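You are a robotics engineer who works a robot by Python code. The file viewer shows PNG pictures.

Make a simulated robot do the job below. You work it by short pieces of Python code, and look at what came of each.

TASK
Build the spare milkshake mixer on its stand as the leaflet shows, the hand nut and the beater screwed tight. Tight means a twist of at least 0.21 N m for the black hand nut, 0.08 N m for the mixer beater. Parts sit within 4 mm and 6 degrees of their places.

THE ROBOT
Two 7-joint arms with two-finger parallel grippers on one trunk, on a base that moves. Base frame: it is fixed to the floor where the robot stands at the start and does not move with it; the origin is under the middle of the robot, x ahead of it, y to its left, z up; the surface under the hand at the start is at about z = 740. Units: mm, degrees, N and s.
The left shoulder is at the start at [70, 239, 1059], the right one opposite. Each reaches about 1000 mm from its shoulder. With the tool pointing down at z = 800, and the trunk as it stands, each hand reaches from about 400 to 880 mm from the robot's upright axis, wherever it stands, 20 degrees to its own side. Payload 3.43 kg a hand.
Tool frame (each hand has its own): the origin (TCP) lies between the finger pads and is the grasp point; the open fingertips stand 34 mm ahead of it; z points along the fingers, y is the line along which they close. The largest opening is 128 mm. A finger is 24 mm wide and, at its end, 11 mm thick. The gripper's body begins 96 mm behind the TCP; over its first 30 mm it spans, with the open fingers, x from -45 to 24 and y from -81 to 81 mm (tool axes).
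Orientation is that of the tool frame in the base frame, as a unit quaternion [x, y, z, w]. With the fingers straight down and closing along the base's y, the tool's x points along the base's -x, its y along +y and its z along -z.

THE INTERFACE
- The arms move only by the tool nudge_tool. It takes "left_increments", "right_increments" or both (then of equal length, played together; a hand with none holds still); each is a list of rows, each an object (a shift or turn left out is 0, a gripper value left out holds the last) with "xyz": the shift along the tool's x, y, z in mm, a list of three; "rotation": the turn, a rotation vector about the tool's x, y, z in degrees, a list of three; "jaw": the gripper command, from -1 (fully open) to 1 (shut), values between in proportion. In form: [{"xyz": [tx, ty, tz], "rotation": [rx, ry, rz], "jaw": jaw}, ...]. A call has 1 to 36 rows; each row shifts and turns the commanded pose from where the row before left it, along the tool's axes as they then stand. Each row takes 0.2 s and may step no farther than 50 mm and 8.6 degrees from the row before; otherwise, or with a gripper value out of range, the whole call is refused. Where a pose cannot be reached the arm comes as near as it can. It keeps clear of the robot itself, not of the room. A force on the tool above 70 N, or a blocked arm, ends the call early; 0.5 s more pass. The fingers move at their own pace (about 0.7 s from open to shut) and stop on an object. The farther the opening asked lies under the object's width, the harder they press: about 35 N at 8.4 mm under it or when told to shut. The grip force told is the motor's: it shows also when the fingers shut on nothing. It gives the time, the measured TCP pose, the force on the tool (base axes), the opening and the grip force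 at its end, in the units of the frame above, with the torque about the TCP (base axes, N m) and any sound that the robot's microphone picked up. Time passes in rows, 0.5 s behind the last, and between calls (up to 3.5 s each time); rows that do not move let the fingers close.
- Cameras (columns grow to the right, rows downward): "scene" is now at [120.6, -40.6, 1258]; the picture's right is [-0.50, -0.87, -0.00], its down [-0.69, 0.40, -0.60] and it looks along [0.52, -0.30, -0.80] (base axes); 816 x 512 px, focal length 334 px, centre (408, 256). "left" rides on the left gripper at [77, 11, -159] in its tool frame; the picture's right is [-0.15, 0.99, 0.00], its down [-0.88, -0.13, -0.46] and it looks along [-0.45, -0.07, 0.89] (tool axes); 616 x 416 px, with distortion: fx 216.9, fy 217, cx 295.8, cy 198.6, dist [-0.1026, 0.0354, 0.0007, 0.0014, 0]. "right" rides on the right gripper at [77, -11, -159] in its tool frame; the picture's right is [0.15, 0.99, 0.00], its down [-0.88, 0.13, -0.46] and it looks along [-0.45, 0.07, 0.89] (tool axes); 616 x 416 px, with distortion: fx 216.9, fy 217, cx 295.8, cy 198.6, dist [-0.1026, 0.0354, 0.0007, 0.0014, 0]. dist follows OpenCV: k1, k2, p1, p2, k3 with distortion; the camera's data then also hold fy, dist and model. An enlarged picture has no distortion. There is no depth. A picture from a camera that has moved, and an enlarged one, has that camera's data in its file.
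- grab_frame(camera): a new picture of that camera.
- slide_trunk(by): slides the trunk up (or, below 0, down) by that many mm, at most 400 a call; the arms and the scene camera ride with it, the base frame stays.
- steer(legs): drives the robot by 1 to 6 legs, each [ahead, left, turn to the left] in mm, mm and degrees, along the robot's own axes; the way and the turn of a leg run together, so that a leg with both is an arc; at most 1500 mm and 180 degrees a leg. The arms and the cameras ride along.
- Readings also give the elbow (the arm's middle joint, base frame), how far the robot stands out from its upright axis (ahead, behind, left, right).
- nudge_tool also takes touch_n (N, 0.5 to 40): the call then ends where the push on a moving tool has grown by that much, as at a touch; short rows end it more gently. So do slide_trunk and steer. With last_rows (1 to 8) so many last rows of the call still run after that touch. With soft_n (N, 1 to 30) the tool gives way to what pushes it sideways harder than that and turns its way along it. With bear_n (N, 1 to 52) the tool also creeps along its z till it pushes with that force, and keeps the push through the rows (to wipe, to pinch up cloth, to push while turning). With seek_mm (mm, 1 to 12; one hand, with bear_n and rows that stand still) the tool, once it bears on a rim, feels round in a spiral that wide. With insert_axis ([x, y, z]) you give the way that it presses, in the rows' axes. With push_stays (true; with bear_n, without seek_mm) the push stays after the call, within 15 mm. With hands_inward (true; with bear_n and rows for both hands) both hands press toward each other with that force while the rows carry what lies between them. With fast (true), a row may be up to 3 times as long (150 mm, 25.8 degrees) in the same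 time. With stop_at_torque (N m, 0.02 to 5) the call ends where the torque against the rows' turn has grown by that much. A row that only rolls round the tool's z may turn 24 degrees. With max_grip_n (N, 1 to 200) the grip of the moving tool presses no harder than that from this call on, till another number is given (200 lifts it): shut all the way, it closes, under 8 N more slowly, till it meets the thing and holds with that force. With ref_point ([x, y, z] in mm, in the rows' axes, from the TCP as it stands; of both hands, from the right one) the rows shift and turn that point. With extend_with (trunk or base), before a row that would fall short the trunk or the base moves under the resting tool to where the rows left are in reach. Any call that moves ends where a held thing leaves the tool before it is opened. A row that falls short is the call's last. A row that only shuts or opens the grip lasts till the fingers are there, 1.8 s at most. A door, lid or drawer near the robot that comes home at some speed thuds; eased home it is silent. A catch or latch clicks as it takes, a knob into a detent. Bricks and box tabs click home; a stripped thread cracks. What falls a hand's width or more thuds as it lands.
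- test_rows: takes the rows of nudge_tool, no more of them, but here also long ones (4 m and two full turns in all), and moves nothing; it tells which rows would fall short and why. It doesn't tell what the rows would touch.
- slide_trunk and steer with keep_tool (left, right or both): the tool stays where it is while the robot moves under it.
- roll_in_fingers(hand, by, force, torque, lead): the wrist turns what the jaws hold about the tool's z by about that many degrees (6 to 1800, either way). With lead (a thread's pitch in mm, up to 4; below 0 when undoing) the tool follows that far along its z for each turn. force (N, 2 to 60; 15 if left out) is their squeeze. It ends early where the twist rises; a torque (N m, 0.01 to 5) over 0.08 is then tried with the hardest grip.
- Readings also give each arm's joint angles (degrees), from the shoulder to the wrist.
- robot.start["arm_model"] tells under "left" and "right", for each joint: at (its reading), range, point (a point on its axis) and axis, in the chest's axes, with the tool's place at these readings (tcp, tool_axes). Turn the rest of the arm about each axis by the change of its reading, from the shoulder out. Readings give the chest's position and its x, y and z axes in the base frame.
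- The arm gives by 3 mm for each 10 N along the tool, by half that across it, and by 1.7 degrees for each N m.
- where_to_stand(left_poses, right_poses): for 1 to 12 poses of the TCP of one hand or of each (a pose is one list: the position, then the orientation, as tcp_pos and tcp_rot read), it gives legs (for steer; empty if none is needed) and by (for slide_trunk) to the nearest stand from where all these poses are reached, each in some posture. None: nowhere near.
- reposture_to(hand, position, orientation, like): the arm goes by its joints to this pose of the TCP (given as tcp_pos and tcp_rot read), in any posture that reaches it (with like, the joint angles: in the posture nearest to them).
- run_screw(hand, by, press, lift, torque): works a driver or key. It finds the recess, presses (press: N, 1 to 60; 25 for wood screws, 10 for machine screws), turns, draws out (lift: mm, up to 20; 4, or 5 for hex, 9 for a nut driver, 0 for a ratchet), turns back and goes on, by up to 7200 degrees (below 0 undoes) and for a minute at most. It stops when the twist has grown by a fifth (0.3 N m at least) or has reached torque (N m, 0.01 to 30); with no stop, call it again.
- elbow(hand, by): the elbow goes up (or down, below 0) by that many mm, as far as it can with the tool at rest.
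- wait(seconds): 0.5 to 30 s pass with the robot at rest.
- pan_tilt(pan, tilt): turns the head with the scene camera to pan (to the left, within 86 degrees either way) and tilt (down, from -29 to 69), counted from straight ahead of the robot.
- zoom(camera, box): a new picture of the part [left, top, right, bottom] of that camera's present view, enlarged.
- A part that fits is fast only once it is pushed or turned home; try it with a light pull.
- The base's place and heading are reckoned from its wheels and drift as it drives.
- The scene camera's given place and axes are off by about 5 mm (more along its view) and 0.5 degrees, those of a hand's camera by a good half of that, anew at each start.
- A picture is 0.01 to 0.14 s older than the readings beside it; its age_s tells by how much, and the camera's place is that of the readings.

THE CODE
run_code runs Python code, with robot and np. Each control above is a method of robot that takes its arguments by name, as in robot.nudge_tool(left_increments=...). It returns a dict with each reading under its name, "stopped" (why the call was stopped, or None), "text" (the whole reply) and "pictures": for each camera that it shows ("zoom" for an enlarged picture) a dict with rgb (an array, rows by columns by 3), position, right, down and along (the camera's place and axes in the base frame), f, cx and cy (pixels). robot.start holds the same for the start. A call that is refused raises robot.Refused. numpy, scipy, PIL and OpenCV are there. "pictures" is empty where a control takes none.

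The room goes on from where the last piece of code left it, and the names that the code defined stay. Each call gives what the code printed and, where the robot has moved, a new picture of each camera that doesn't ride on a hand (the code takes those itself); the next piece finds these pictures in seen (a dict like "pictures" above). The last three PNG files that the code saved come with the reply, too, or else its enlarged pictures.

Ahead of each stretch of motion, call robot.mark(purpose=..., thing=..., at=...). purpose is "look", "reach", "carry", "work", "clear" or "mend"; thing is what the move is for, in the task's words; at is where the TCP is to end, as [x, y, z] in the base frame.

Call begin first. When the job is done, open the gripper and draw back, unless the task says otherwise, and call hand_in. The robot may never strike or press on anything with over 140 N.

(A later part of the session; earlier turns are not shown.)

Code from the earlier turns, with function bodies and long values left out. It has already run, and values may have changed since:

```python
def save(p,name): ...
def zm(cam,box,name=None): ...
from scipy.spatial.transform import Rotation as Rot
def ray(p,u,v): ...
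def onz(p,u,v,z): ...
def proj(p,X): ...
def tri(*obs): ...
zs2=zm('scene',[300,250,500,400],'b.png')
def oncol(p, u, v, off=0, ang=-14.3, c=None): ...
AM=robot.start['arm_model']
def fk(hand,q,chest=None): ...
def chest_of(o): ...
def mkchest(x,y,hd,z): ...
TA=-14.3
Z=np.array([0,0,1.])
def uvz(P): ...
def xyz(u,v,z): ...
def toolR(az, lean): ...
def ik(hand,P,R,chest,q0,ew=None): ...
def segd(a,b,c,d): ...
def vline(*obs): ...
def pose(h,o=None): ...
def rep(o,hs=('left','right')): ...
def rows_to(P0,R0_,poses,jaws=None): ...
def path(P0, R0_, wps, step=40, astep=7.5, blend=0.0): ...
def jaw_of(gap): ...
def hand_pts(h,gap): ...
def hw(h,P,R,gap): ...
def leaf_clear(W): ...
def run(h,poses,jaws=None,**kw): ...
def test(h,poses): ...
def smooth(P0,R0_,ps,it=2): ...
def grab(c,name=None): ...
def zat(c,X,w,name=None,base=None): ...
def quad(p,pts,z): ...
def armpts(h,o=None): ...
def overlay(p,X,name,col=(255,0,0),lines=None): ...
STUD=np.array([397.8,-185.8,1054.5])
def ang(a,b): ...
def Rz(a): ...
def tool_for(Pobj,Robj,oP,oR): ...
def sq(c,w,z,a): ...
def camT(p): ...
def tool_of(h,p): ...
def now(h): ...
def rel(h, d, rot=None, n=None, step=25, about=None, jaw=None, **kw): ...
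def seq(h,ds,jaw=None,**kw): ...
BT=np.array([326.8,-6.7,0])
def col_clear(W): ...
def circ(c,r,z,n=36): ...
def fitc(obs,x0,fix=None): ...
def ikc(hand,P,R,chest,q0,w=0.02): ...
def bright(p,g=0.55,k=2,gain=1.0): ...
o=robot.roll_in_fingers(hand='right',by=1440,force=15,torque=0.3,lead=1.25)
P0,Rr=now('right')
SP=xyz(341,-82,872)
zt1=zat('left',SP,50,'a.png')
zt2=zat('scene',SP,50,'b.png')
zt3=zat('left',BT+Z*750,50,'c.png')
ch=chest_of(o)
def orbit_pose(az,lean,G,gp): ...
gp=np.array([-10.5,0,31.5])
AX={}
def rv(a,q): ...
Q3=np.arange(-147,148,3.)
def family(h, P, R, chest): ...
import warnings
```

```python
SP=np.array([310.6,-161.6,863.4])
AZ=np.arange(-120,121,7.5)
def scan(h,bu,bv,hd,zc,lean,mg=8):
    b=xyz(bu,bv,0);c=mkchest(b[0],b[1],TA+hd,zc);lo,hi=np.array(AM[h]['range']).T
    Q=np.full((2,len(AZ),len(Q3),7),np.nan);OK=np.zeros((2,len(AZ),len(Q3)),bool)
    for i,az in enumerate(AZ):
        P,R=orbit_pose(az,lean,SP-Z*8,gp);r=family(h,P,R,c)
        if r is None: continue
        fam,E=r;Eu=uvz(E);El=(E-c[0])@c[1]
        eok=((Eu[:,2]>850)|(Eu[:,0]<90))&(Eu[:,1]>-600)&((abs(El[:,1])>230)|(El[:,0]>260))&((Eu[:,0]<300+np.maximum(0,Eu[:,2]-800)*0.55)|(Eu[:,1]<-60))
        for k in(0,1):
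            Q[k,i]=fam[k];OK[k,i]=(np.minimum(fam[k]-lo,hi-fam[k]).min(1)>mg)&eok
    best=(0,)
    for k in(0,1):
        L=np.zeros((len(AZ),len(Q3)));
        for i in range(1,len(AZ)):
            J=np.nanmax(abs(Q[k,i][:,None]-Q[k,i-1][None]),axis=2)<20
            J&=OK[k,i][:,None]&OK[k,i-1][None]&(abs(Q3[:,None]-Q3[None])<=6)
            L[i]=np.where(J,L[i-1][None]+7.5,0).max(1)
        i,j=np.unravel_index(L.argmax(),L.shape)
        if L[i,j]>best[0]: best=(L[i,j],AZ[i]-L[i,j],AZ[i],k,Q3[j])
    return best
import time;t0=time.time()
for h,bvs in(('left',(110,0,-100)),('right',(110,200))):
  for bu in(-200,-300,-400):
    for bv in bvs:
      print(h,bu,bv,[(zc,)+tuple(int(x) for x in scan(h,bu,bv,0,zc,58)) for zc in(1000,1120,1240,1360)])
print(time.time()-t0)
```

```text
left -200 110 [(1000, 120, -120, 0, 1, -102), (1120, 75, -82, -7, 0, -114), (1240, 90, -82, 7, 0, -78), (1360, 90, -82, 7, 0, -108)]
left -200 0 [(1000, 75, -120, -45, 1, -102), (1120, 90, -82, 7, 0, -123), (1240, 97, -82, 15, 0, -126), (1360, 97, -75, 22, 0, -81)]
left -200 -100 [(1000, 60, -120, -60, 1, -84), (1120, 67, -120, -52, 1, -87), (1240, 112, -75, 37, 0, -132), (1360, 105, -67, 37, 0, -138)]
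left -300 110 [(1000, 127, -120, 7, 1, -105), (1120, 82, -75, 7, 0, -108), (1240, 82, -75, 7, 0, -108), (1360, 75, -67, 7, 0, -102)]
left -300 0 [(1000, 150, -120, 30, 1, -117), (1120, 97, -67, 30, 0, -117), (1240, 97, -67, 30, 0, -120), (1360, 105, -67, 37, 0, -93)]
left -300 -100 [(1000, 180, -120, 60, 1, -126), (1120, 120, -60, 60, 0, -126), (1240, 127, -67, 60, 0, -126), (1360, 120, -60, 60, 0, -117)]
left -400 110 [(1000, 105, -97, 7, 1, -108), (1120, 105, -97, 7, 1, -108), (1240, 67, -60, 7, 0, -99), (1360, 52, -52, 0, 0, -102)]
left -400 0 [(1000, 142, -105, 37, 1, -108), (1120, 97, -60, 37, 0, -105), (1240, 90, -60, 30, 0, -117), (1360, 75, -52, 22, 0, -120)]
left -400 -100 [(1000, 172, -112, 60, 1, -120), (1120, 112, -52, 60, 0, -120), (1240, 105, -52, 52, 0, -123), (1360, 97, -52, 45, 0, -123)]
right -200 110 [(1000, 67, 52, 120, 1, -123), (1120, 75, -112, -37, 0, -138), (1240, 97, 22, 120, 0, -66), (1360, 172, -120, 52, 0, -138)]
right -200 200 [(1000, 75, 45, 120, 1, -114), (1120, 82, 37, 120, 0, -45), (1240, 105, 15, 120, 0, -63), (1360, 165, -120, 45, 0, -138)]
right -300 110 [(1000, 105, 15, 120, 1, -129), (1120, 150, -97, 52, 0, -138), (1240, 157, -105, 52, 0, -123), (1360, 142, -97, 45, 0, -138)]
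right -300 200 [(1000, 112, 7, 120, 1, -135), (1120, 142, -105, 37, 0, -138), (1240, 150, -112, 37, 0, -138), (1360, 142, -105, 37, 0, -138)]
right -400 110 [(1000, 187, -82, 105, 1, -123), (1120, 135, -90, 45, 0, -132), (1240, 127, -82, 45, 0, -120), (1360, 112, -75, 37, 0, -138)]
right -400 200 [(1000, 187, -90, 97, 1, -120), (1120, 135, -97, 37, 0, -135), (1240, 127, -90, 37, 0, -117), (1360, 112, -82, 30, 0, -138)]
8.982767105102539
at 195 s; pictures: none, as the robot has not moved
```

```python
res=[]
for h,bvs in(('left',(110,0,-100,-200)),('right',(110,200))):
  for lean in(50,):
    for bu in(-200,-280,-360):
      for bv in bvs:
        print(h,lean,bu,bv,[(zc,)+tuple(int(x) for x in scan(h,bu,bv,0,zc,lean,10)) for zc in(800,900,1000,1100,1240)])
for hd in(-20,-40,20):
    for bu in(-280,-360):
      for bv in(110,0,-100):
        print('left hd',hd,bu,bv,[(zc,)+tuple(int(x) for x in scan('left',bu,bv,hd,zc,50,10)) for zc in(900,1000,1100,1240)])
```

```text
left 50 -200 110 [(800, 127, -120, 7, 1, -99), (900, 120, -120, 0, 1, -105), (1000, 120, -120, 0, 1, -99), (1100, 112, -120, -7, 1, -108), (1240, 82, -82, 0, 0, -108)]
left 50 -200 0 [(800, 157, -120, 37, 1, -108), (900, 157, -120, 37, 1, -105), (1000, 150, -120, 30, 1, -108), (1100, 142, -120, 22, 1, -114), (1240, 105, -82, 22, 0, -120)]
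left 50 -200 -100 [(800, 187, -120, 67, 1, -123), (900, 75, -120, -45, 1, -120), (1000, 60, 7, 67, 0, -120), (1100, 60, 7, 67, 0, -120), (1240, 135, -75, 60, 0, -126)]
left 50 -200 -200 [(800, 202, -120, 82, 1, -135), (900, 67, 22, 90, 0, -135), (1000, 75, 30, 105, 0, -135), (1100, 90, 30, 120, 0, -135), (1240, 112, 7, 120, 0, -135)]
left 50 -280 110 [(800, 127, -120, 7, 1, -102), (900, 127, -120, 7, 1, -102), (1000, 127, -120, 7, 1, -99), (1100, 127, -120, 7, 1, -99), (1240, 82, -75, 7, 0, -102)]
left 50 -280 0 [(800, 157, -120, 37, 1, -111), (900, 157, -120, 37, 1, -111), (1000, 157, -120, 37, 1, -108), (1100, 157, -120, 37, 1, -111), (1240, 105, -75, 30, 0, -117)]
left 50 -280 -100 [(800, 180, -120, 60, 1, -126), (900, 187, -120, 67, 1, -123), (1000, 187, -120, 67, 1, -123), (1100, 187, -120, 67, 1, -123), (1240, 135, -67, 67, 0, -123)]
left 50 -280 -200 [(800, 195, -120, 75, 1, -135), (900, 202, -120, 82, 1, -135), (1000, 210, -120, 90, 1, -135), (1100, 217, -120, 97, 1, -135), (1240, 165, -60, 105, 0, -135)]
left 50 -360 110 [(800, 97, -97, 0, 1, -114), (900, 112, -105, 7, 1, -102), (1000, 120, -112, 7, 1, -102), (1100, 120, -112, 7, 1, -102), (1240, 67, -60, 7, 0, -96)]
left 50 -360 0 [(800, 135, -105, 30, 1, -117), (900, 150, -112, 37, 1, -108), (1000, 157, -120, 37, 1, -111), (1100, 157, -120, 37, 1, -108), (1240, 97, -60, 37, 0, -102)]
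left 50 -360 -100 [(800, 165, -112, 52, 1, -129), (900, 180, -120, 60, 1, -126), (1000, 180, -120, 60, 1, -126), (1100, 187, -120, 67, 1, -120), (1240, 120, -60, 60, 0, -123)]
left 50 -360 -200 [(800, 187, -112, 75, 1, -135), (900, 195, -120, 75, 1, -135), (1000, 202, -120, 82, 1, -135), (1100, 210, -120, 90, 1, -135), (1240, 142, -52, 90, 0, -132)]
right 50 -200 110 [(800, 97, 22, 120, 1, -135), (900, 75, 45, 120, 1, -135), (1000, 67, 52, 120, 1, -135), (1100, 75, -120, -45, 0, -135), (1240, 97, -120, -22, 0, -135)]
right 50 -200 200 [(800, 112, 7, 120, 1, -135), (900, 82, 37, 120, 1, -135), (1000, 75, 45, 120, 1, -135), (1100, 75, 45, 120, 0, 135), (1240, 97, 22, 120, 0, -60)]
right 50 -280 110 [(800, 195, -75, 120, 1, -135), (900, 210, -90, 120, 1, -135), (1000, 97, 22, 120, 1, -135), (1100, 105, 15, 120, 1, -135), (1240, 172, -120, 52, 0, -135)]
right 50 -280 200 [(800, 195, -82, 112, 1, -135), (900, 210, -90, 120, 1, -135), (1000, 105, 15, 120, 1, -135), (1100, 112, 7, 120, 1, -135), (1240, 165, -120, 45, 0, -135)]
right 50 -360 110 [(800, 180, -75, 105, 1, -135), (900, 195, -82, 112, 1, -135), (1000, 210, -90, 120, 1, -135), (1100, 217, -97, 120, 1, -135), (1240, 150, -105, 45, 0, -135)]
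right 50 -360 200 [(800, 172, -75, 97, 1, -135), (900, 187, -82, 105, 1, -135), (1000, 202, -90, 112, 1, -135), (1100, 217, -105, 112, 1, -135), (1240, 150, -112, 37, 0, -135)]
left hd -20 -280 110 [(900, 165, -120, 45, 1, -129), (1000, 172, -120, 52, 1, -126), (1100, 172, -120, 52, 1, -126), (1240, 135, -82, 52, 0, -123)]
left hd -20 -280 0 [(900, 187, -120, 67, 1, -135), (1000, 90, -15, 75, 0, -135), (1100, 97, -15, 82, 0, -135), (1240, 172, -82, 90, 0, -135)]
left hd -20 -280 -100 [(900, 67, -120, -52, 1, -135), (1000, 67, 15, 82, 0, -135), (1100, 82, 15, 97, 0, -135), (1240, 187, -67, 120, 0, -135)]
left hd -20 -360 110 [(900, 165, -120, 45, 1, -132), (1000, 172, -120, 52, 1, -129), (1100, 172, -120, 52, 1, -129), (1240, 127, -75, 52, 0, -117)]
left hd -20 -360 0 [(900, 180, -120, 60, 1, -135), (1000, 187, -120, 67, 1, -135), (1100, 195, -120, 75, 1, -135), (1240, 150, -67, 82, 0, -135)]
left hd -20 -360 -100 [(900, 187, -120, 67, 1, -135), (1000, 195, -120, 75, 1, -135), (1100, 202, -120, 82, 1, -135), (1240, 165, -67, 97, 0, -135)]
left hd -40 -280 110 [(900, 67, -22, 45, 0, -135), (1000, 67, -7, 60, 0, -135), (1100, 75, -7, 67, 0, -135), (1240, 180, -90, 90, 0, -135)]
left hd -40 -280 0 [(900, 45, -120, -75, 0, 120), (1000, 37, -120, -82, 0, 114), (1100, 60, 22, 82, 0, -135), (1240, 120, 0, 120, 0, -135)]
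left hd -40 -280 -100 [(900, 52, -120, -67, 0, 99), (1000, 45, -120, -75, 0, -48), (1100, 45, -120, -75, 0, 120), (1240, 82, 37, 120, 0, -135)]
left hd -40 -360 110 [(900, 165, -120, 45, 1, -135), (1000, 172, -120, 52, 1, -135), (1100, 187, -120, 67, 1, -135), (1240, 157, -75, 82, 0, -135)]
left hd -40 -360 0 [(900, 165, -120, 45, 1, -135), (1000, 67, -120, -52, 0, 126), (1100, 75, -120, -45, 0, 135), (1240, 172, -67, 105, 0, -135)]
left hd -40 -360 -100 [(900, 75, -120, -45, 0, 102), (1000, 67, -120, -52, 0, 105), (1100, 67, -120, -52, 0, 114), (1240, 180, -60, 120, 0, -135)]
left hd 20 -280 110 [(900, 45, -82, -37, 1, -93), (1000, 45, -90, -45, 1, -102), (1100, 45, -90, -45, 1, -102), (1240, 45, -82, -37, 1, -96)]
left hd 20 -280 0 [(900, 97, -105, -7, 1, -108), (1000, 105, -112, -7, 1, -102), (1100, 105, -112, -7, 1, -105), (1240, 67, -105, -37, 1, -102)]
left hd 20 -280 -100 [(900, 142, -120, 22, 1, -105), (1000, 142, -120, 22, 1, -102), (1100, 142, -120, 22, 1, -102), (1240, 82, -60, 22, 0, -108)]
left hd 20 -360 110 [(900, 0), (1000, 0), (1100, 0), (1240, 0)]
left hd 20 -360 0 [(900, 82, -90, -7, 1, -96), (1000, 82, -90, -7, 1, -96), (1100, 82, -90, -7, 1, -96), (1240, 67, -82, -15, 1, -108)]
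left hd 20 -360 -100 [(900, 112, -97, 15, 1, -108), (1000, 112, -97, 15, 1, -108), (1100, 112, -97, 15, 1, -108), (1240, 67, -90, -22, 1, -99)]
at 195 s; pictures: none, as the robot has not moved
```

```python
def evalst(h,bu,bv,hd,zc,lean,a0,a1,k=1,show=False):
    b=xyz(bu,bv,0);c=mkchest(b[0],b[1],TA+hd,zc);lo,hi=np.array(AM[h]['range']).T;ms=[];out=[]
    for az in np.linspace(a0,a1,12):
        P,R=orbit_pose(az,lean,SP-Z*8,gp);r=family(h,P,R,c)
        if r is None: return -99
        q=r[0][k];m=np.nan_to_num(np.minimum(q-lo,hi-q).min(1),nan=-99);m[Q3>-60]=-99;ms.append(m);out.append((az,q,r[1]))
    ms=np.array(ms);j=ms.min(0).argmax()
    if show:
        for az,q,E in out: print(round(az),q[j].round(),uvz(E[j]).round())
    return round(ms.min(0)[j],1),Q3[j],round(min(abs(q[j][5]) for _,q,_ in out))
for hd in(0,-15,-30):
  for bu in(-260,-320,-380):
    print(hd,bu,[(bv,zc,*[float(x) for x in np.atleast_1d(evalst('left',bu,bv,hd,zc,52,-105,55))]) for bv in(-150,-80,0,80) for zc in(1080,)])
evalst('left',-320,-150,0,1080,52,-105,55,show=True)
evalst('left',-340,-20,-15,1080,52,-105,55,show=True)
```

```text
0 -260 [(-150, 1080, 8.6, -123.0, 17.0), (-80, 1080, 11.1, -120.0, 16.0), (0, 1080, 2.9, -114.0, 17.0), (80, 1080, -6.2, -99.0, 30.0)]
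0 -320 [(-150, 1080, 13.6, -123.0, 14.0), (-80, 1080, 11.6, -120.0, 16.0), (0, 1080, 3.2, -111.0, 21.0), (80, 1080, -9.6, -90.0, 36.0)]
0 -380 [(-150, 1080, 17.6, -123.0, 15.0), (-80, 1080, 11.3, -117.0, 17.0), (0, 1080, 1.7, -93.0, 34.0), (80, 1080, -99.0)]
-15 -260 [(-150, 1080, -99.0), (-80, 1080, 2.1, -135.0, 12.0), (0, 1080, 8.2, -123.0, 17.0), (80, 1080, 7.2, -123.0, 14.0)]
-15 -320 [(-150, 1080, 7.4, -135.0, 16.0), (-80, 1080, 10.9, -126.0, 18.0), (0, 1080, 12.3, -126.0, 13.0), (80, 1080, 8.1, -123.0, 13.0)]
-15 -380 [(-150, 1080, 14.1, -126.0, 18.0), (-80, 1080, 14.5, -126.0, 16.0), (0, 1080, 15.0, -129.0, 14.0), (80, 1080, 8.0, -117.0, 18.0)]
-30 -260 [(-150, 1080, -99.0), (-80, 1080, -99.0), (0, 1080, -99.0), (80, 1080, 5.2, -135.0, 12.0)]
-30 -320 [(-150, 1080, -99.0), (-80, 1080, 0.6, -144.0, 23.0), (0, 1080, 6.2, -138.0, 16.0), (80, 1080, 10.9, -129.0, 18.0)]
-30 -380 [(-150, 1080, 7.6, -138.0, 29.0), (-80, 1080, 10.2, -135.0, 23.0), (0, 1080, 12.6, -132.0, 18.0), (80, 1080, 13.7, -132.0, 13.0)]
-105 [ 102.   31. -123.   75.  -14.   60.  -95.] [ 124.  285. 1145.]
-90 [ 105.   37. -123.   88.  -18.   41.  -82.] [ 100.  324. 1154.]
-76 [ 106.   41. -123.  100.  -33.   24.  -60.] [  81.  349. 1158.]
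-61 [ 107.   42. -123.  110.  -88.   14.    4.] [  72.  359. 1162.]
-47 [ 108.   41. -123.  118. -139.   25.   65.] [  77.  351. 1167.]
-32 [ 108.   37. -123.  123. -150.   43.   89.] [  94.  324. 1176.]
-18 [ 109.   30. -123.  125. -150.   60.  104.] [ 117.  279. 1187.]
-3 [ 110.   22. -123.  124. -143.   74.  117.] [ 137.  223. 1200.]
11 [ 110.   14. -123.  119. -133.   83.  128.] [ 149.  164. 1211.]
26 [ 111.    7. -123.  112. -121.   89.  136.] [ 153.  112. 1216.]
40 [ 110.    1. -123.  102. -111.   94.  141.] [ 155.   70. 1212.]
55 [ 109.   -3. -123.   91. -101.   99.  145.] [ 156.   36. 1199.]
-105 [ 106.   39. -126.   84.  -15.   46.  -88.] [ 181.  347. 1156.]
-90 [ 108.   44. -126.   96.  -25.   28.  -70.] [ 166.  380. 1161.]
-76 [ 109.   46. -126.  107.  -64.   14.  -22.] [ 157.  397. 1165.]
-61 [ 110.   46. -126.  116. -132.   20.   55.] [ 157.  394. 1169.]
-47 [ 110.   42. -126.  122. -150.   38.   85.] [ 167.  371. 1177.]
-32 [ 110.   36. -126.  125. -151.   55.  101.] [ 181.  327. 1189.]
-18 [ 111.   28. -126.  125. -145.   70.  114.] [ 192.  268. 1203.]
-3 [ 112.   19. -126.  121. -136.   80.  126.] [ 194.  207. 1215.]
11 [ 112.   12. -126.  114. -124.   86.  134.] [ 190.  152. 1222.]
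26 [ 112.    6. -126.  105. -113.   91.  140.] [ 183.  108. 1221.]
40 [ 110.    1. -126.   94. -102.   96.  144.] [ 177.   73. 1210.]
55 [ 108.   -2. -126.   82.  -94.  102.  146.] [ 173.   45. 1191.]
at 195 s; pictures: none, as the robot has not moved
```

```python
def evalst2(h,bu,bv,hd,zc,lean,a0,a1,show=False):
    b=xyz(bu,bv,0);c=mkchest(b[0],b[1],TA+hd,zc);lo,hi=np.array(AM[h]['range']).T;ms=[];out=[]
    for az in np.linspace(a0,a1,12):
        P,R=orbit_pose(az,lean,SP-Z*8,gp);r=family(h,P,R,c)
        if r is None: return (-99,0)
        q=r[0][1];m=np.nan_to_num(np.minimum(np.minimum(q-lo,hi-q).min(1),(q[:,5]-12)*0.7),nan=-99);m[Q3>-60]=-99;ms.append(m);out.append((az,q,r[1]))
    ms=np.array(ms);j=ms.min(0).argmax()
    if show:
        for az,q,E in out: print(round(az),q[j].round(),uvz(E[j]).round())
    return round(float(ms.min(0)[j]),1),float(Q3[j])
res=[]
for hd in(0,-12):
  for bu in(-240,-300,-360):
    for bv in(-140,-70,0,60):
      for zc in(880,940,1000,1060):
        res.append((*evalst2('left',bu,bv,hd,zc,50,-105,45),hd,bu,bv,zc))
res.sort(reverse=True)
for r_ in res[:25]: print(r_)
m,q3,hd,bu,bv,zc=res[0];evalst2('left',bu,bv,hd,zc,50,-105,45,True)
```

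```text
(16.8, -123.0, -12, -360, -140, 880)
(15.4, -114.0, 0, -300, -140, 880)
(15.0, -114.0, 0, -360, -140, 880)
(14.9, -120.0, -12, -360, -70, 880)
(14.7, -120.0, -12, -360, -140, 940)
(14.6, -120.0, -12, -300, -70, 880)
(13.7, -111.0, 0, -360, -70, 880)
(13.6, -111.0, 0, -360, -140, 940)
(13.2, -111.0, 0, -240, -70, 880)
(13.1, -132.0, -12, -300, -140, 880)
(13.0, -111.0, 0, -300, -70, 880)
(13.0, -111.0, 0, -360, -70, 940)
(12.7, -114.0, 0, -300, -140, 940)
(12.6, -117.0, -12, -240, 0, 880)
(12.5, -111.0, 0, -360, -140, 1000)
(12.5, -117.0, -12, -360, -70, 940)
(12.4, -120.0, -12, -360, 0, 880)
(12.2, -120.0, -12, -300, -70, 940)
(12.1, -117.0, 0, -240, -140, 880)
(11.9, -111.0, 0, -240, -70, 940)
(11.9, -111.0, 0, -300, -70, 940)
(11.9, -120.0, -12, -300, 0, 880)
(11.7, -117.0, -12, -360, -140, 1000)
(11.5, -117.0, -12, -300, 0, 940)
(11.3, -117.0, -12, -360, 0, 940)
-105 [ 121.   42. -123.   73.  -16.   73.  -79.] [ 100.  282. 1039.]
-91 [ 125.   48. -123.   85.  -23.   58.  -64.] [  74.  320. 1042.]
-78 [ 128.   52. -123.   96.  -36.   45.  -44.] [  53.  346. 1043.]
-64 [ 131.   54. -123.  105.  -56.   37.  -15.] [  39.  359. 1046.]
-50 [ 133.   54. -123.  112.  -82.   36.   21.] [  34.  358. 1056.]
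-37 [ 134.   51. -123.  118. -102.   43.   52.] [  38.  342. 1073.]
-23 [ 135.   46. -123.  121. -112.   53.   74.] [  48.  312. 1095.]
-10 [ 136.   39. -123.  121. -114.   64.   91.] [  59.  269. 1119.]
4 [ 135.   32. -123.  119. -110.   74.  103.] [  70.  220. 1138.]
18 [ 134.   25. -123.  113. -105.   82.  113.] [  80.  170. 1148.]
31 [ 133.   19. -123.  106.  -99.   90.  120.] [  89.  125. 1148.]
45 [ 130.   14. -123.   97.  -93.   98.  126.] [  99.   85. 1138.]
at 195 s; pictures: none, as the robot has not moved
```

```python
for zc in(720,780,840,900):
    print(zc,[(hd,bu,bv,*evalst2('left',bu,bv,hd,zc,50,-105,45)) for hd,bu,bv in((0,-240,-70),(0,-300,-100),(-12,-300,-40),(-12,-260,20),(-20,-320,20))])
evalst2('left',-290,-40,-12,840,50,-105,45,True)
print('hub top',[onz(zt3,301,169,z) for z in(756,760,764)],BT)
zb1=zat('scene',BT+Z*750,36,'a.png')
```

```text
720 [(0, -240, -70, 14.4, -114.0), (0, -300, -100, 16.9, -120.0), (-12, -300, -40, 13.5, -126.0), (-12, -260, 20, 12.1, -123.0), (-20, -320, 20, 12.1, -132.0)]
780 [(0, -240, -70, 16.1, -114.0), (0, -300, -100, 16.3, -117.0), (-12, -300, -40, 15.7, -126.0), (-12, -260, 20, 13.3, -123.0), (-20, -320, 20, 14.9, -129.0)]
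840 [(0, -240, -70, 14.3, -111.0), (0, -300, -100, 15.6, -114.0), (-12, -300, -40, 14.4, -120.0), (-12, -260, 20, 12.3, -120.0), (-20, -320, 20, 14.1, -126.0)]
900 [(0, -240, -70, 12.7, -111.0), (0, -300, -100, 12.8, -114.0), (-12, -300, -40, 12.6, -120.0), (-12, -260, 20, 11.3, -117.0), (-20, -320, 20, 13.2, -123.0)]
-105 [ 127.   39. -120.   87.  -17.   60.  -67.] [ 163.  360. 1038.]
-91 [ 130.   43. -120.   97.  -27.   47.  -49.] [ 143.  389. 1043.]
-78 [ 133.   45. -120.  106.  -44.   37.  -23.] [ 127.  405. 1050.]
-64 [ 136.   45. -120.  114.  -69.   33.   12.] [ 117.  406. 1062.]
-50 [ 138.   42. -120.  119.  -91.   37.   46.] [ 113.  392. 1081.]
-37 [ 140.   37. -120.  123. -103.   46.   71.] [ 111.  362. 1106.]
-23 [ 142.   31. -120.  123. -106.   57.   89.] [ 110.  319. 1131.]
-10 [ 143.   23. -120.  121. -103.   66.  102.] [ 108.  268. 1152.]
4 [ 143.   16. -120.  117.  -98.   75.  111.] [ 106.  217. 1163.]
18 [ 141.   10. -120.  110.  -91.   83.  119.] [ 108.  170. 1163.]
31 [ 139.    5. -120.  101.  -85.   92.  124.] [ 115.  129. 1153.]
45 [ 136.    1. -120.   92.  -80.  100.  129.] [ 126.   94. 1135.]
hub top [array([328.28,  -9.59, 756.  ]), array([327.56,  -8.37, 760.  ]), array([326.84,  -7.15, 764.  ])] [326.8  -6.7   0. ]
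at 195 s; pictures: a.png
```

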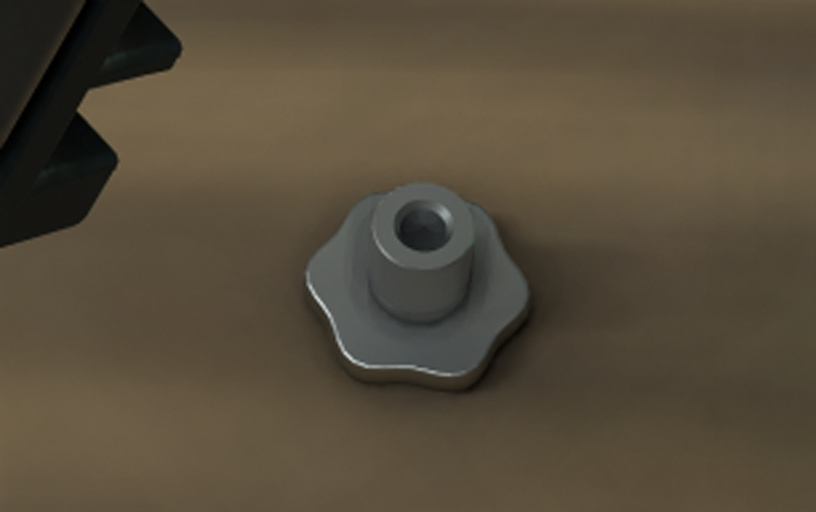

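```python
for zc in(800,860,920):
    print(zc,[(hd,bu,bv,*evalst2('left',bu,bv,hd,zc,50,-105,45)) for hd,bu,bv in((-20,-290,90),(-20,-320,60),(-20,-350,40),(-25,-330,80),(-25,-360,60))])
print(tri((zb1,423,225),(zt3,301,169)))
for nm,z,pts in(('hub',761,[(372,228),(475,225)]),('disc',745,[(307,277),(530,297)])): print(nm,np.linalg.norm(onz(zb1,*pts[0],z)-onz(zb1,*pts[1],z)))
cB=tri((zb1,423,225),(zt3,301,169))[0]
print('hub foot',oncol(zb1,418,323,-7.3,ang=-20,c=cB[:2]),'hub rim',oncol(zb1,421,268,-7.3,ang=-20,c=cB[:2]))
# right retreat
P0,Rr=now('right');Rk=toolR(20,0);Pk=xyz(325,-275,1185)
psr=smooth(P0,Rr,path(P0,Rr,[(P0+62*Z,Rr)],step=22)+path(P0+62*Z,Rr,[(xyz(415,-170,1180),toolR(42,0)),(Pk,Rk)],step=35),1)
for P,R in psr: print(uvz(P).round(),end=' ')
test('right',psr)
P0,Rr=now('left')
for az in(-55,-65,-75):
    Rb=toolR(TA+az,50);Pb=np.array([*cB[:2],750.5])-Rb@gp
    test('left',path(P0,Rr,[(Pb+50*Z,Rb),(Pb,Rb)]));W=hw('left',Pb,Rb,40);print(az,uvz(Pb),leaf_clear(W),W[:,2].min(),ikc('left',Pb,Rb,ch,o['left_joint angles'])[0].round())
```

```text
800 [(-20, -290, 90, 11.6, -126.0), (-20, -320, 60, 12.8, -129.0), (-20, -350, 40, 14.3, -129.0), (-25, -330, 80, 13.5, -132.0), (-25, -360, 60, 14.3, -132.0)]
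860 [(-20, -290, 90, 11.5, -123.0), (-20, -320, 60, 11.8, -123.0), (-20, -350, 40, 12.5, -126.0), (-25, -330, 80, 12.5, -129.0), (-25, -360, 60, 13.2, -129.0)]
920 [(-20, -290, 90, 10.1, -120.0), (-20, -320, 60, 10.5, -123.0), (-20, -350, 40, 11.7, -123.0), (-25, -330, 80, 10.6, -123.0), (-25, -360, 60, 12.3, -126.0)]
(array([328.15,  -9.21, 756.07]), [0.35, 0.35])
hub 14.986417984059068
disc 32.93866687102227
hub foot [321.07  -7.34 739.3 ] hub rim [321.25  -6.84 755.81]
[ 430.  -85. 1105.] [ 430.  -85. 1125.] [ 429.  -92. 1144.] [ 425. -113. 1157.] [ 420. -142. 1169.] [ 411. -169. 1177.] [ 392. -196. 1181.] [ 370. -222. 1182.] [ 347. -249. 1184.] [ 325. -275. 1185.] every row is in reach
every row is in reach
-55 [310.29  86.36 778.79] 38.91746324407859 747.7439643111052 [  38.   33.  -79.  115. -161.   46.   33.]
every row is in reach
-65 [312.92  87.88 778.79] 37.68048480349298 747.7439643111052 [  47.   35.  -86.  112. -149.   35.   24.]
every row is in reach
-75 [315.76  88.92 778.79] 36.008790493517466 747.7439643111052 [  60.   35. -101.  107. -135.   23.   14.]
at 195 s; pictures: scene
```

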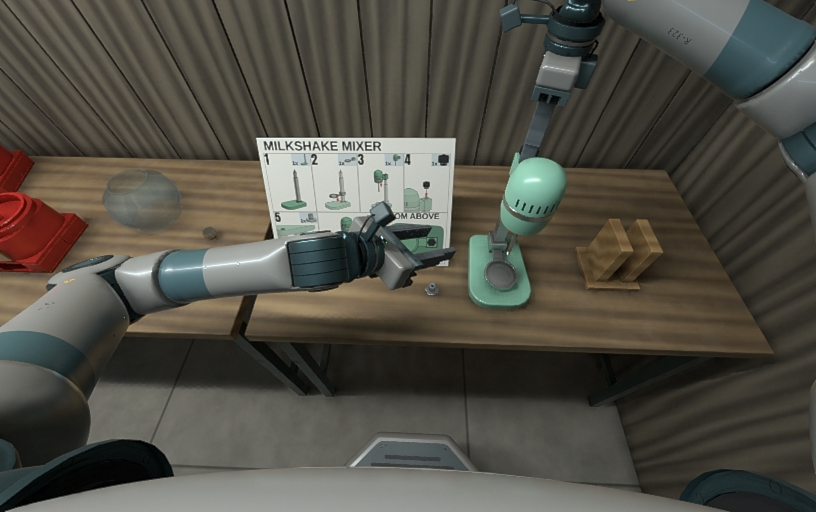

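```python
robot.mark(purpose='clear',thing='black hand nut',at=[float(x) for x in Pk])
P0,Rr=now('right')
o=robot.nudge_tool(right_increments=rows_to(P0,Rr,psr));rep(o,('right',))
zs=zat('scene',STUD-Z*10,60,'b.png')
zn9=zat('right',STUD-Z*15,70);save(bright(zn9,0.7,2,1.3),'a.png')
```

```text
t 198.7 stopped None base [-167.4, 156.8, -14.7] chest z 1241.2
right uvz [ 324.1  -273.11 1184.9 ] F(uvz) [ 0.05 -0.61  0.3 ] T [0.01, 0.01, -0.01] gap 45.4 grip 0.1
   q [110.8, 61.5, -88.7, 107.9, -74.4, 104.8, 13.3] elbow uvz [  77. -490. 1325.]
  >> ["right joints allow a turn about the tool's z of: [160.0, -180.0]"]
at 199 s; pictures: scene, b.png, a.png
```

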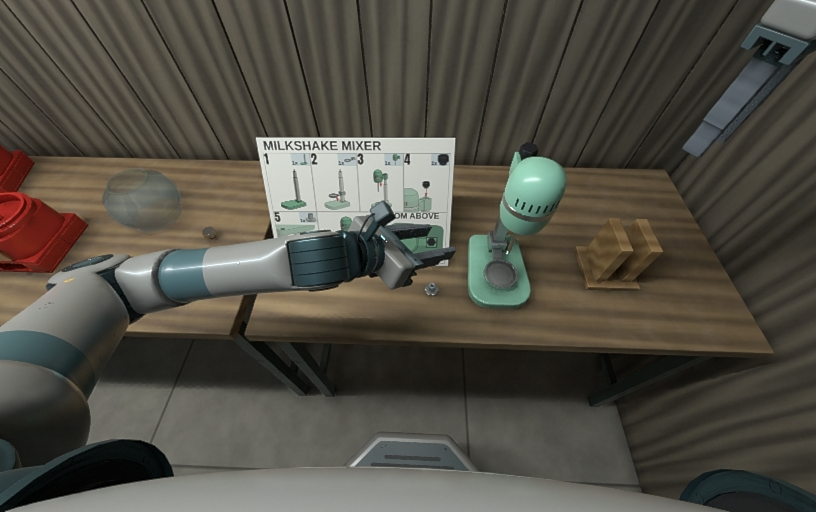

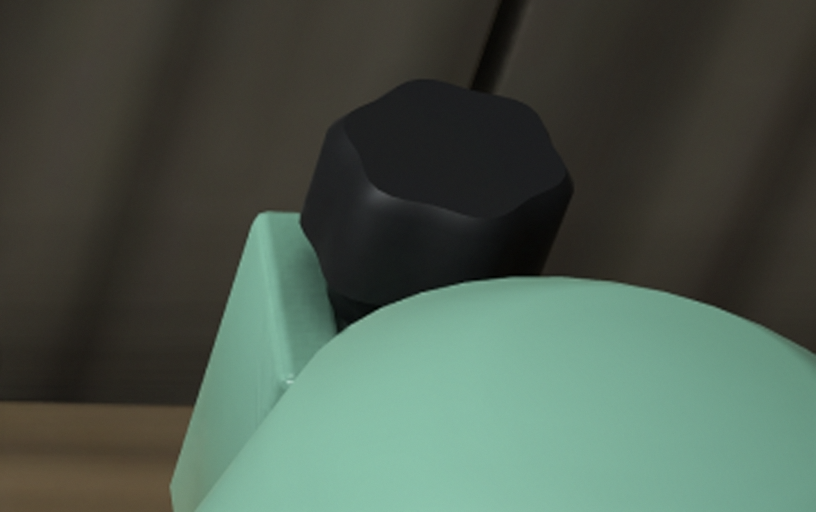

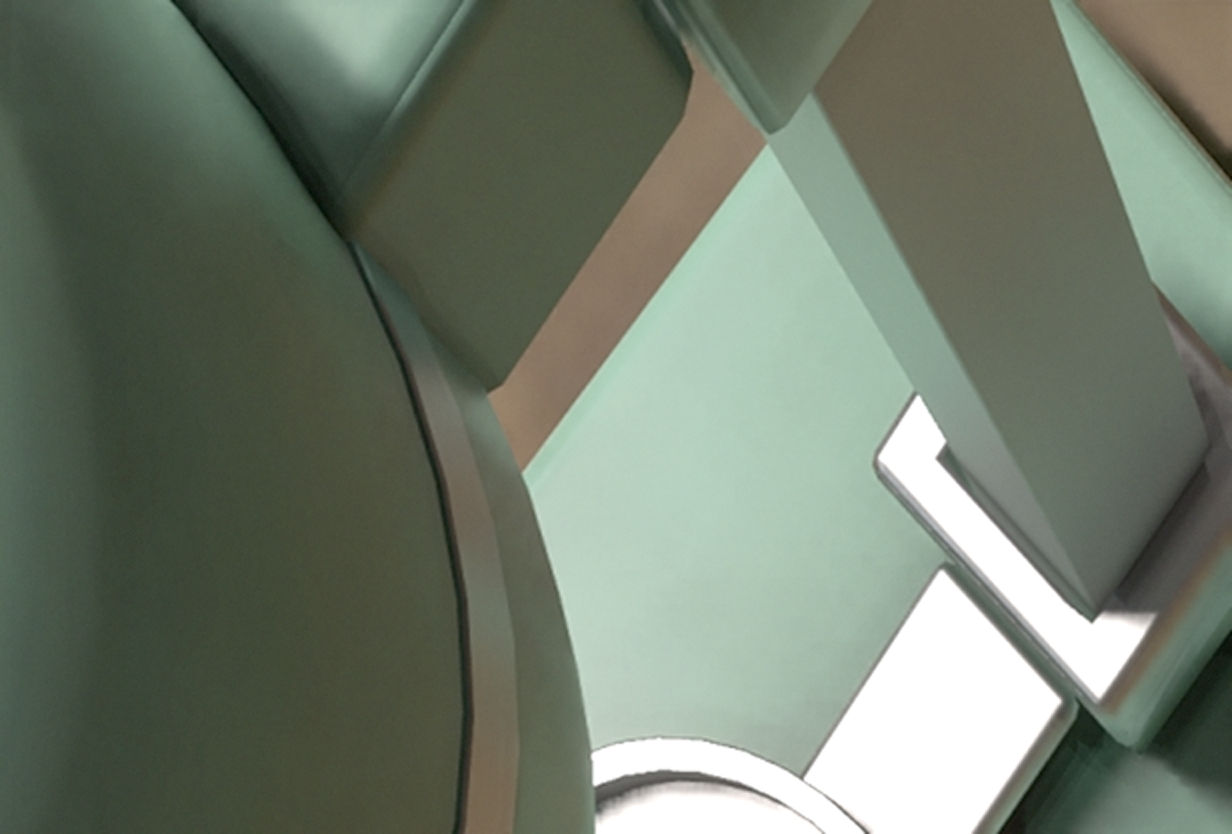

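```python
zs=zat('scene',STUD-Z*10,60);print('nut top',oncol(zs,455,148,0,ang=-37,c=np.array([396.85,-186.1])),'sleeve corner',oncol(zs,262,212,18,c=np.array([396.85,-186.1])))
cB=np.array([327.5,-8.2,760.5])
Rb=toolR(TA-62,50);Pb=np.array([*cB[:2],751.])-Rb@gp
P0,Rr=now('left')
ps=path(P0,Rr,[(Pb+45*Z,Rb)],step=28)+[(Pb+32*Z,Rb)]
robot.mark(purpose='reach',thing='mixer beater',at=[float(x) for x in Pb])
o=robot.nudge_tool(left_increments=rows_to(P0,Rr,ps,[jaw_of(40)]*len(ps)));rep(o,('left',))
BOXB=[250,150,350,230]
zb2=bright(zm('left',BOXB),0.9,2,1.2)
P0,Rr=tool_of('left',zb2);g=o['left_finger_gap']/2
F=np.array([[x,y,z] for y in(-g,g) for x,z in((12,34),(-12,34),(12,0),(-12,0))],float)
print(proj(zb2,F@Rr.T+P0));overlay(zb2,F@Rr.T+P0,'a.png')
```

```text
nut top [ 396.74 -186.25 1062.48] sleeve corner [ 418.16 -175.35 1037.84]
t 200.3 stopped None base [-167.4, 156.8, -14.7] chest z 1242.2
left uvz [309.43  89.71 812.2 ] F(uvz) [ 0.05 -0.19  0.1 ] T [0.01, 0.01, 0.0] gap 40.3 grip 0.0
   q [48.3, 36.7, -85.7, 118.0, -152.6, 41.3, 31.0] elbow uvz [ 149.  579. 1002.]
  >> ["left joints allow a turn about the tool's z of: [220.0, -210.0]"]
[[323.77 218.57]
 [373.71 454.25]
 [280.08 369.01]
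 [340.8  634.6 ]
 [765.74 155.12]
 [793.67 397.11]
 [799.87 296.7 ]
 [830.42 570.65]]
at 200 s; pictures: scene, a.png
```

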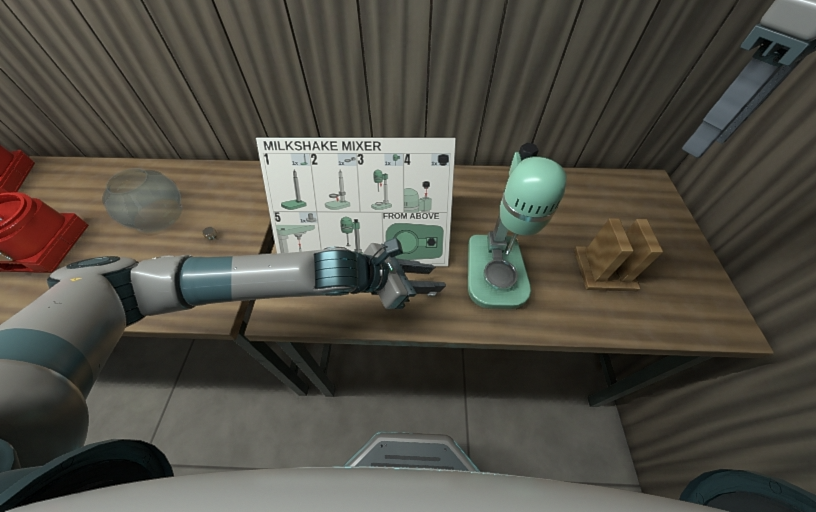

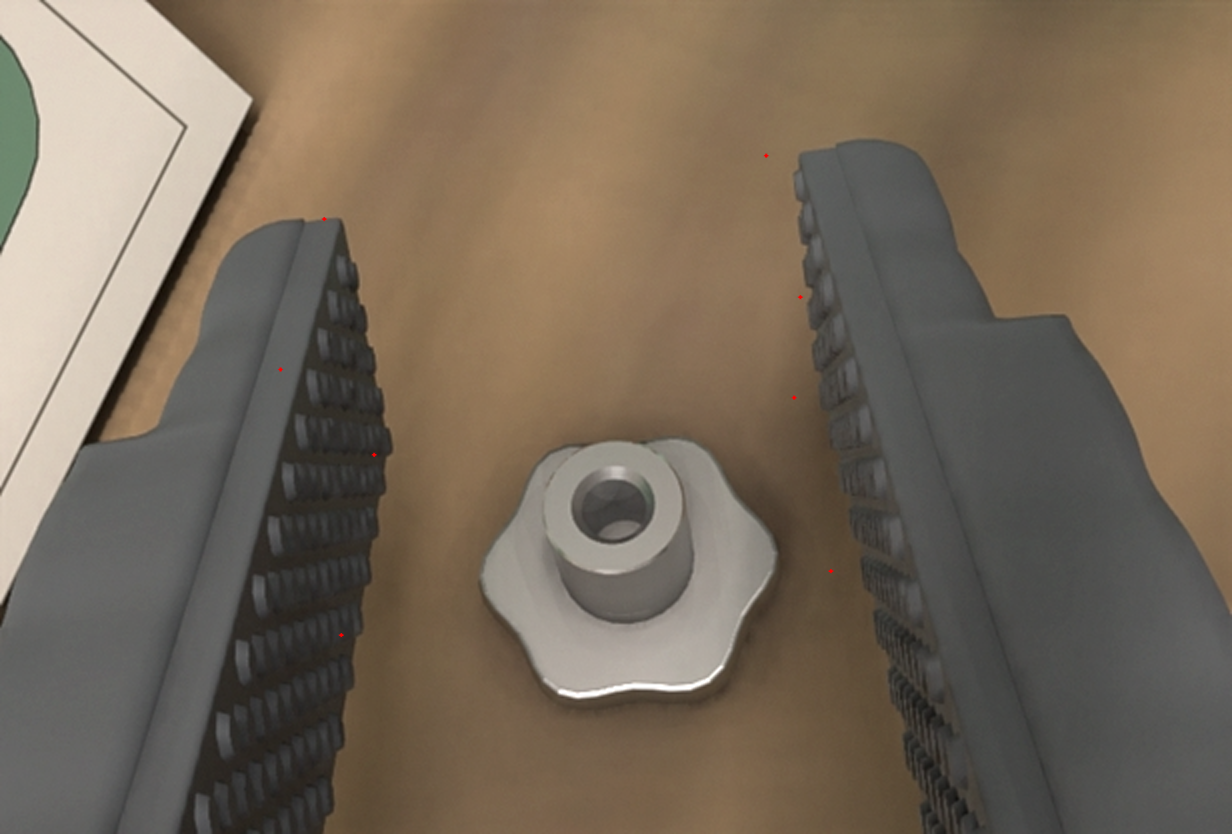

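```python
OFFL=np.array([0.5,2.3,0])
print(tri((zb2,614,507),(zt3,301,169)),tri((zb2,614,507),(zb1,423,225)))
for z in(756,760,764):
    c=onz(zb2,614,507,z);print(c,np.linalg.norm(onz(zb2,545,515,z)-onz(zb2,683,499,z)),np.linalg.norm(onz(zt3,247,175,z)-onz(zt3,356,165,z)))
G=P0+Rr@(gp+OFFL);print('grip point',G,Rot.from_matrix(Rr@Rb.T).as_rotvec(degrees=True))
print('leaflet corner',tri((zb2,252,99),(zs2,209,266)))
```

```text
(array([324.77,  -4.59, 771.41]), [0.76, 0.76]) (array([325.44,  -8.1 , 761.15]), [0.28, 0.28])
[326.33 -10.42 756.  ] 14.679500292556014 14.623373716020893
[325.74  -8.83 760.  ] 14.409656537178163 14.450520598810204
[325.15  -7.23 764.  ] 14.139812781800309 14.277667481599568
grip point [324.37  -8.28 784.27] [-0.02  0.29  0.  ]
leaflet corner (array([378.51, -62.75, 746.77]), [0.43, 0.43])
at 200 s; pictures: none, as the robot has not moved
```

```python
d=np.array([325.6,-8.4,751.])-G
o=seq('left',[d*[1,1,0]+[0,0,-14],[0,0,-11],[0,0,d[2]+25+2.5],[0,0,-2.5]],jaw=jaw_of(34))
zb3=bright(zm('left',BOXB),0.9,2,1.2)
P0,Rr=tool_of('left',zb3);G=P0+Rr@(gp+OFFL);print(G)
overlay(zb3,circ(G,7.3,760.5,16)+[G],'a.png')
zs=zat('scene',cB,50,'b.png')
```

```text
t 201.5 stopped None base [-167.4, 156.8, -14.7] chest z 1242.2
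left uvz [311.86  89.5  779.6 ] F(uvz) [-0.77 -0.61 -0.1 ] T [0.0, 0.03, -0.01] gap 34.4 grip 0.1
   q [45.5, 35.8, -85.8, 113.7, -154.1, 37.9, 29.2] elbow uvz [140. 571. 987.]
  >> ["left joints allow a turn about the tool's z of: [220.0, -220.0]"]
[325.93  -9.21 751.53]
at 201 s; pictures: scene, a.png, b.png
```

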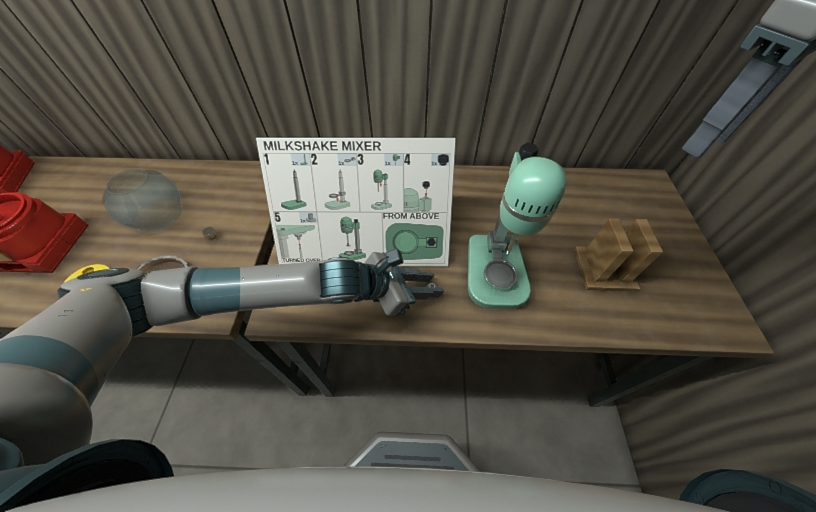

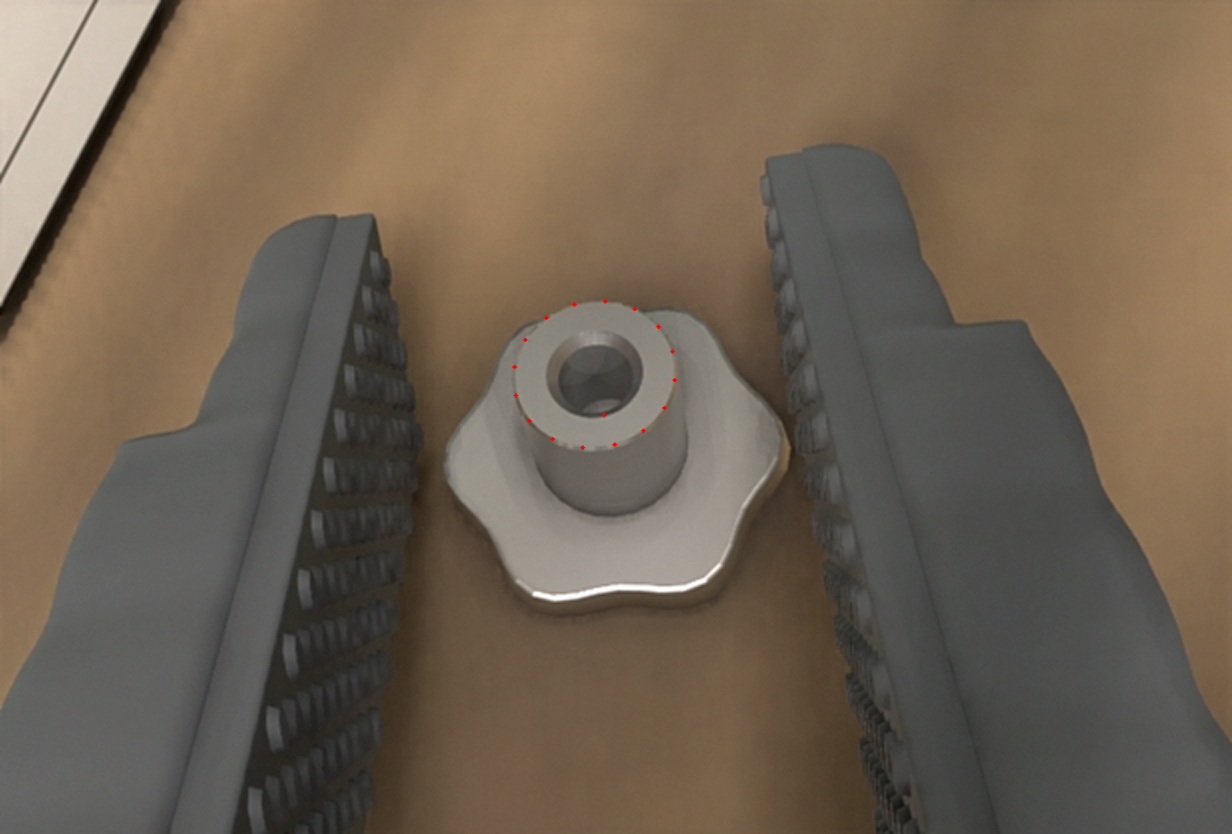

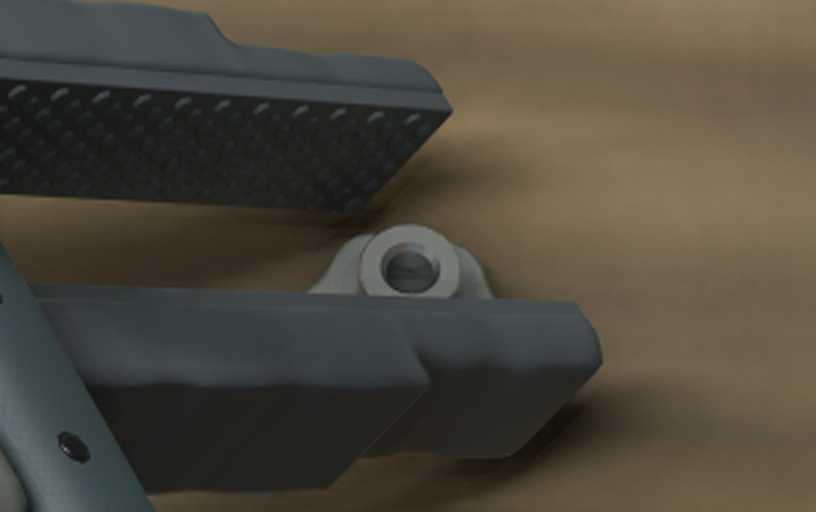

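```python
o=robot.nudge_tool(left_increments=[{'jaw':1}]);rep(o,('left',))
zb4=bright(zm('left',BOXB),0.9,2,1.2)
Pg,Rg=tool_of('left',zb4);G=Pg+Rg@(gp+OFFL);print(G)
overlay(zb4,circ(G,7.3,760.5,16)+[G],'a.png')
```

```text
t 202.0 stopped None base [-167.4, 156.8, -14.7] chest z 1242.2
left uvz [311.68  89.77 779.6 ] F(uvz) [-0.22  0.05 -0.2 ] T [0.0, 0.01, 0.0] gap 13.7 grip 35.1
   q [45.5, 35.8, -85.8, 113.8, -154.0, 38.0, 29.2] elbow uvz [140. 571. 987.]
  >> ["left joints allow a turn about the tool's z of: [220.0, -220.0]"]
[325.88  -8.86 751.4 ]
at 202 s; pictures: scene, a.png
```

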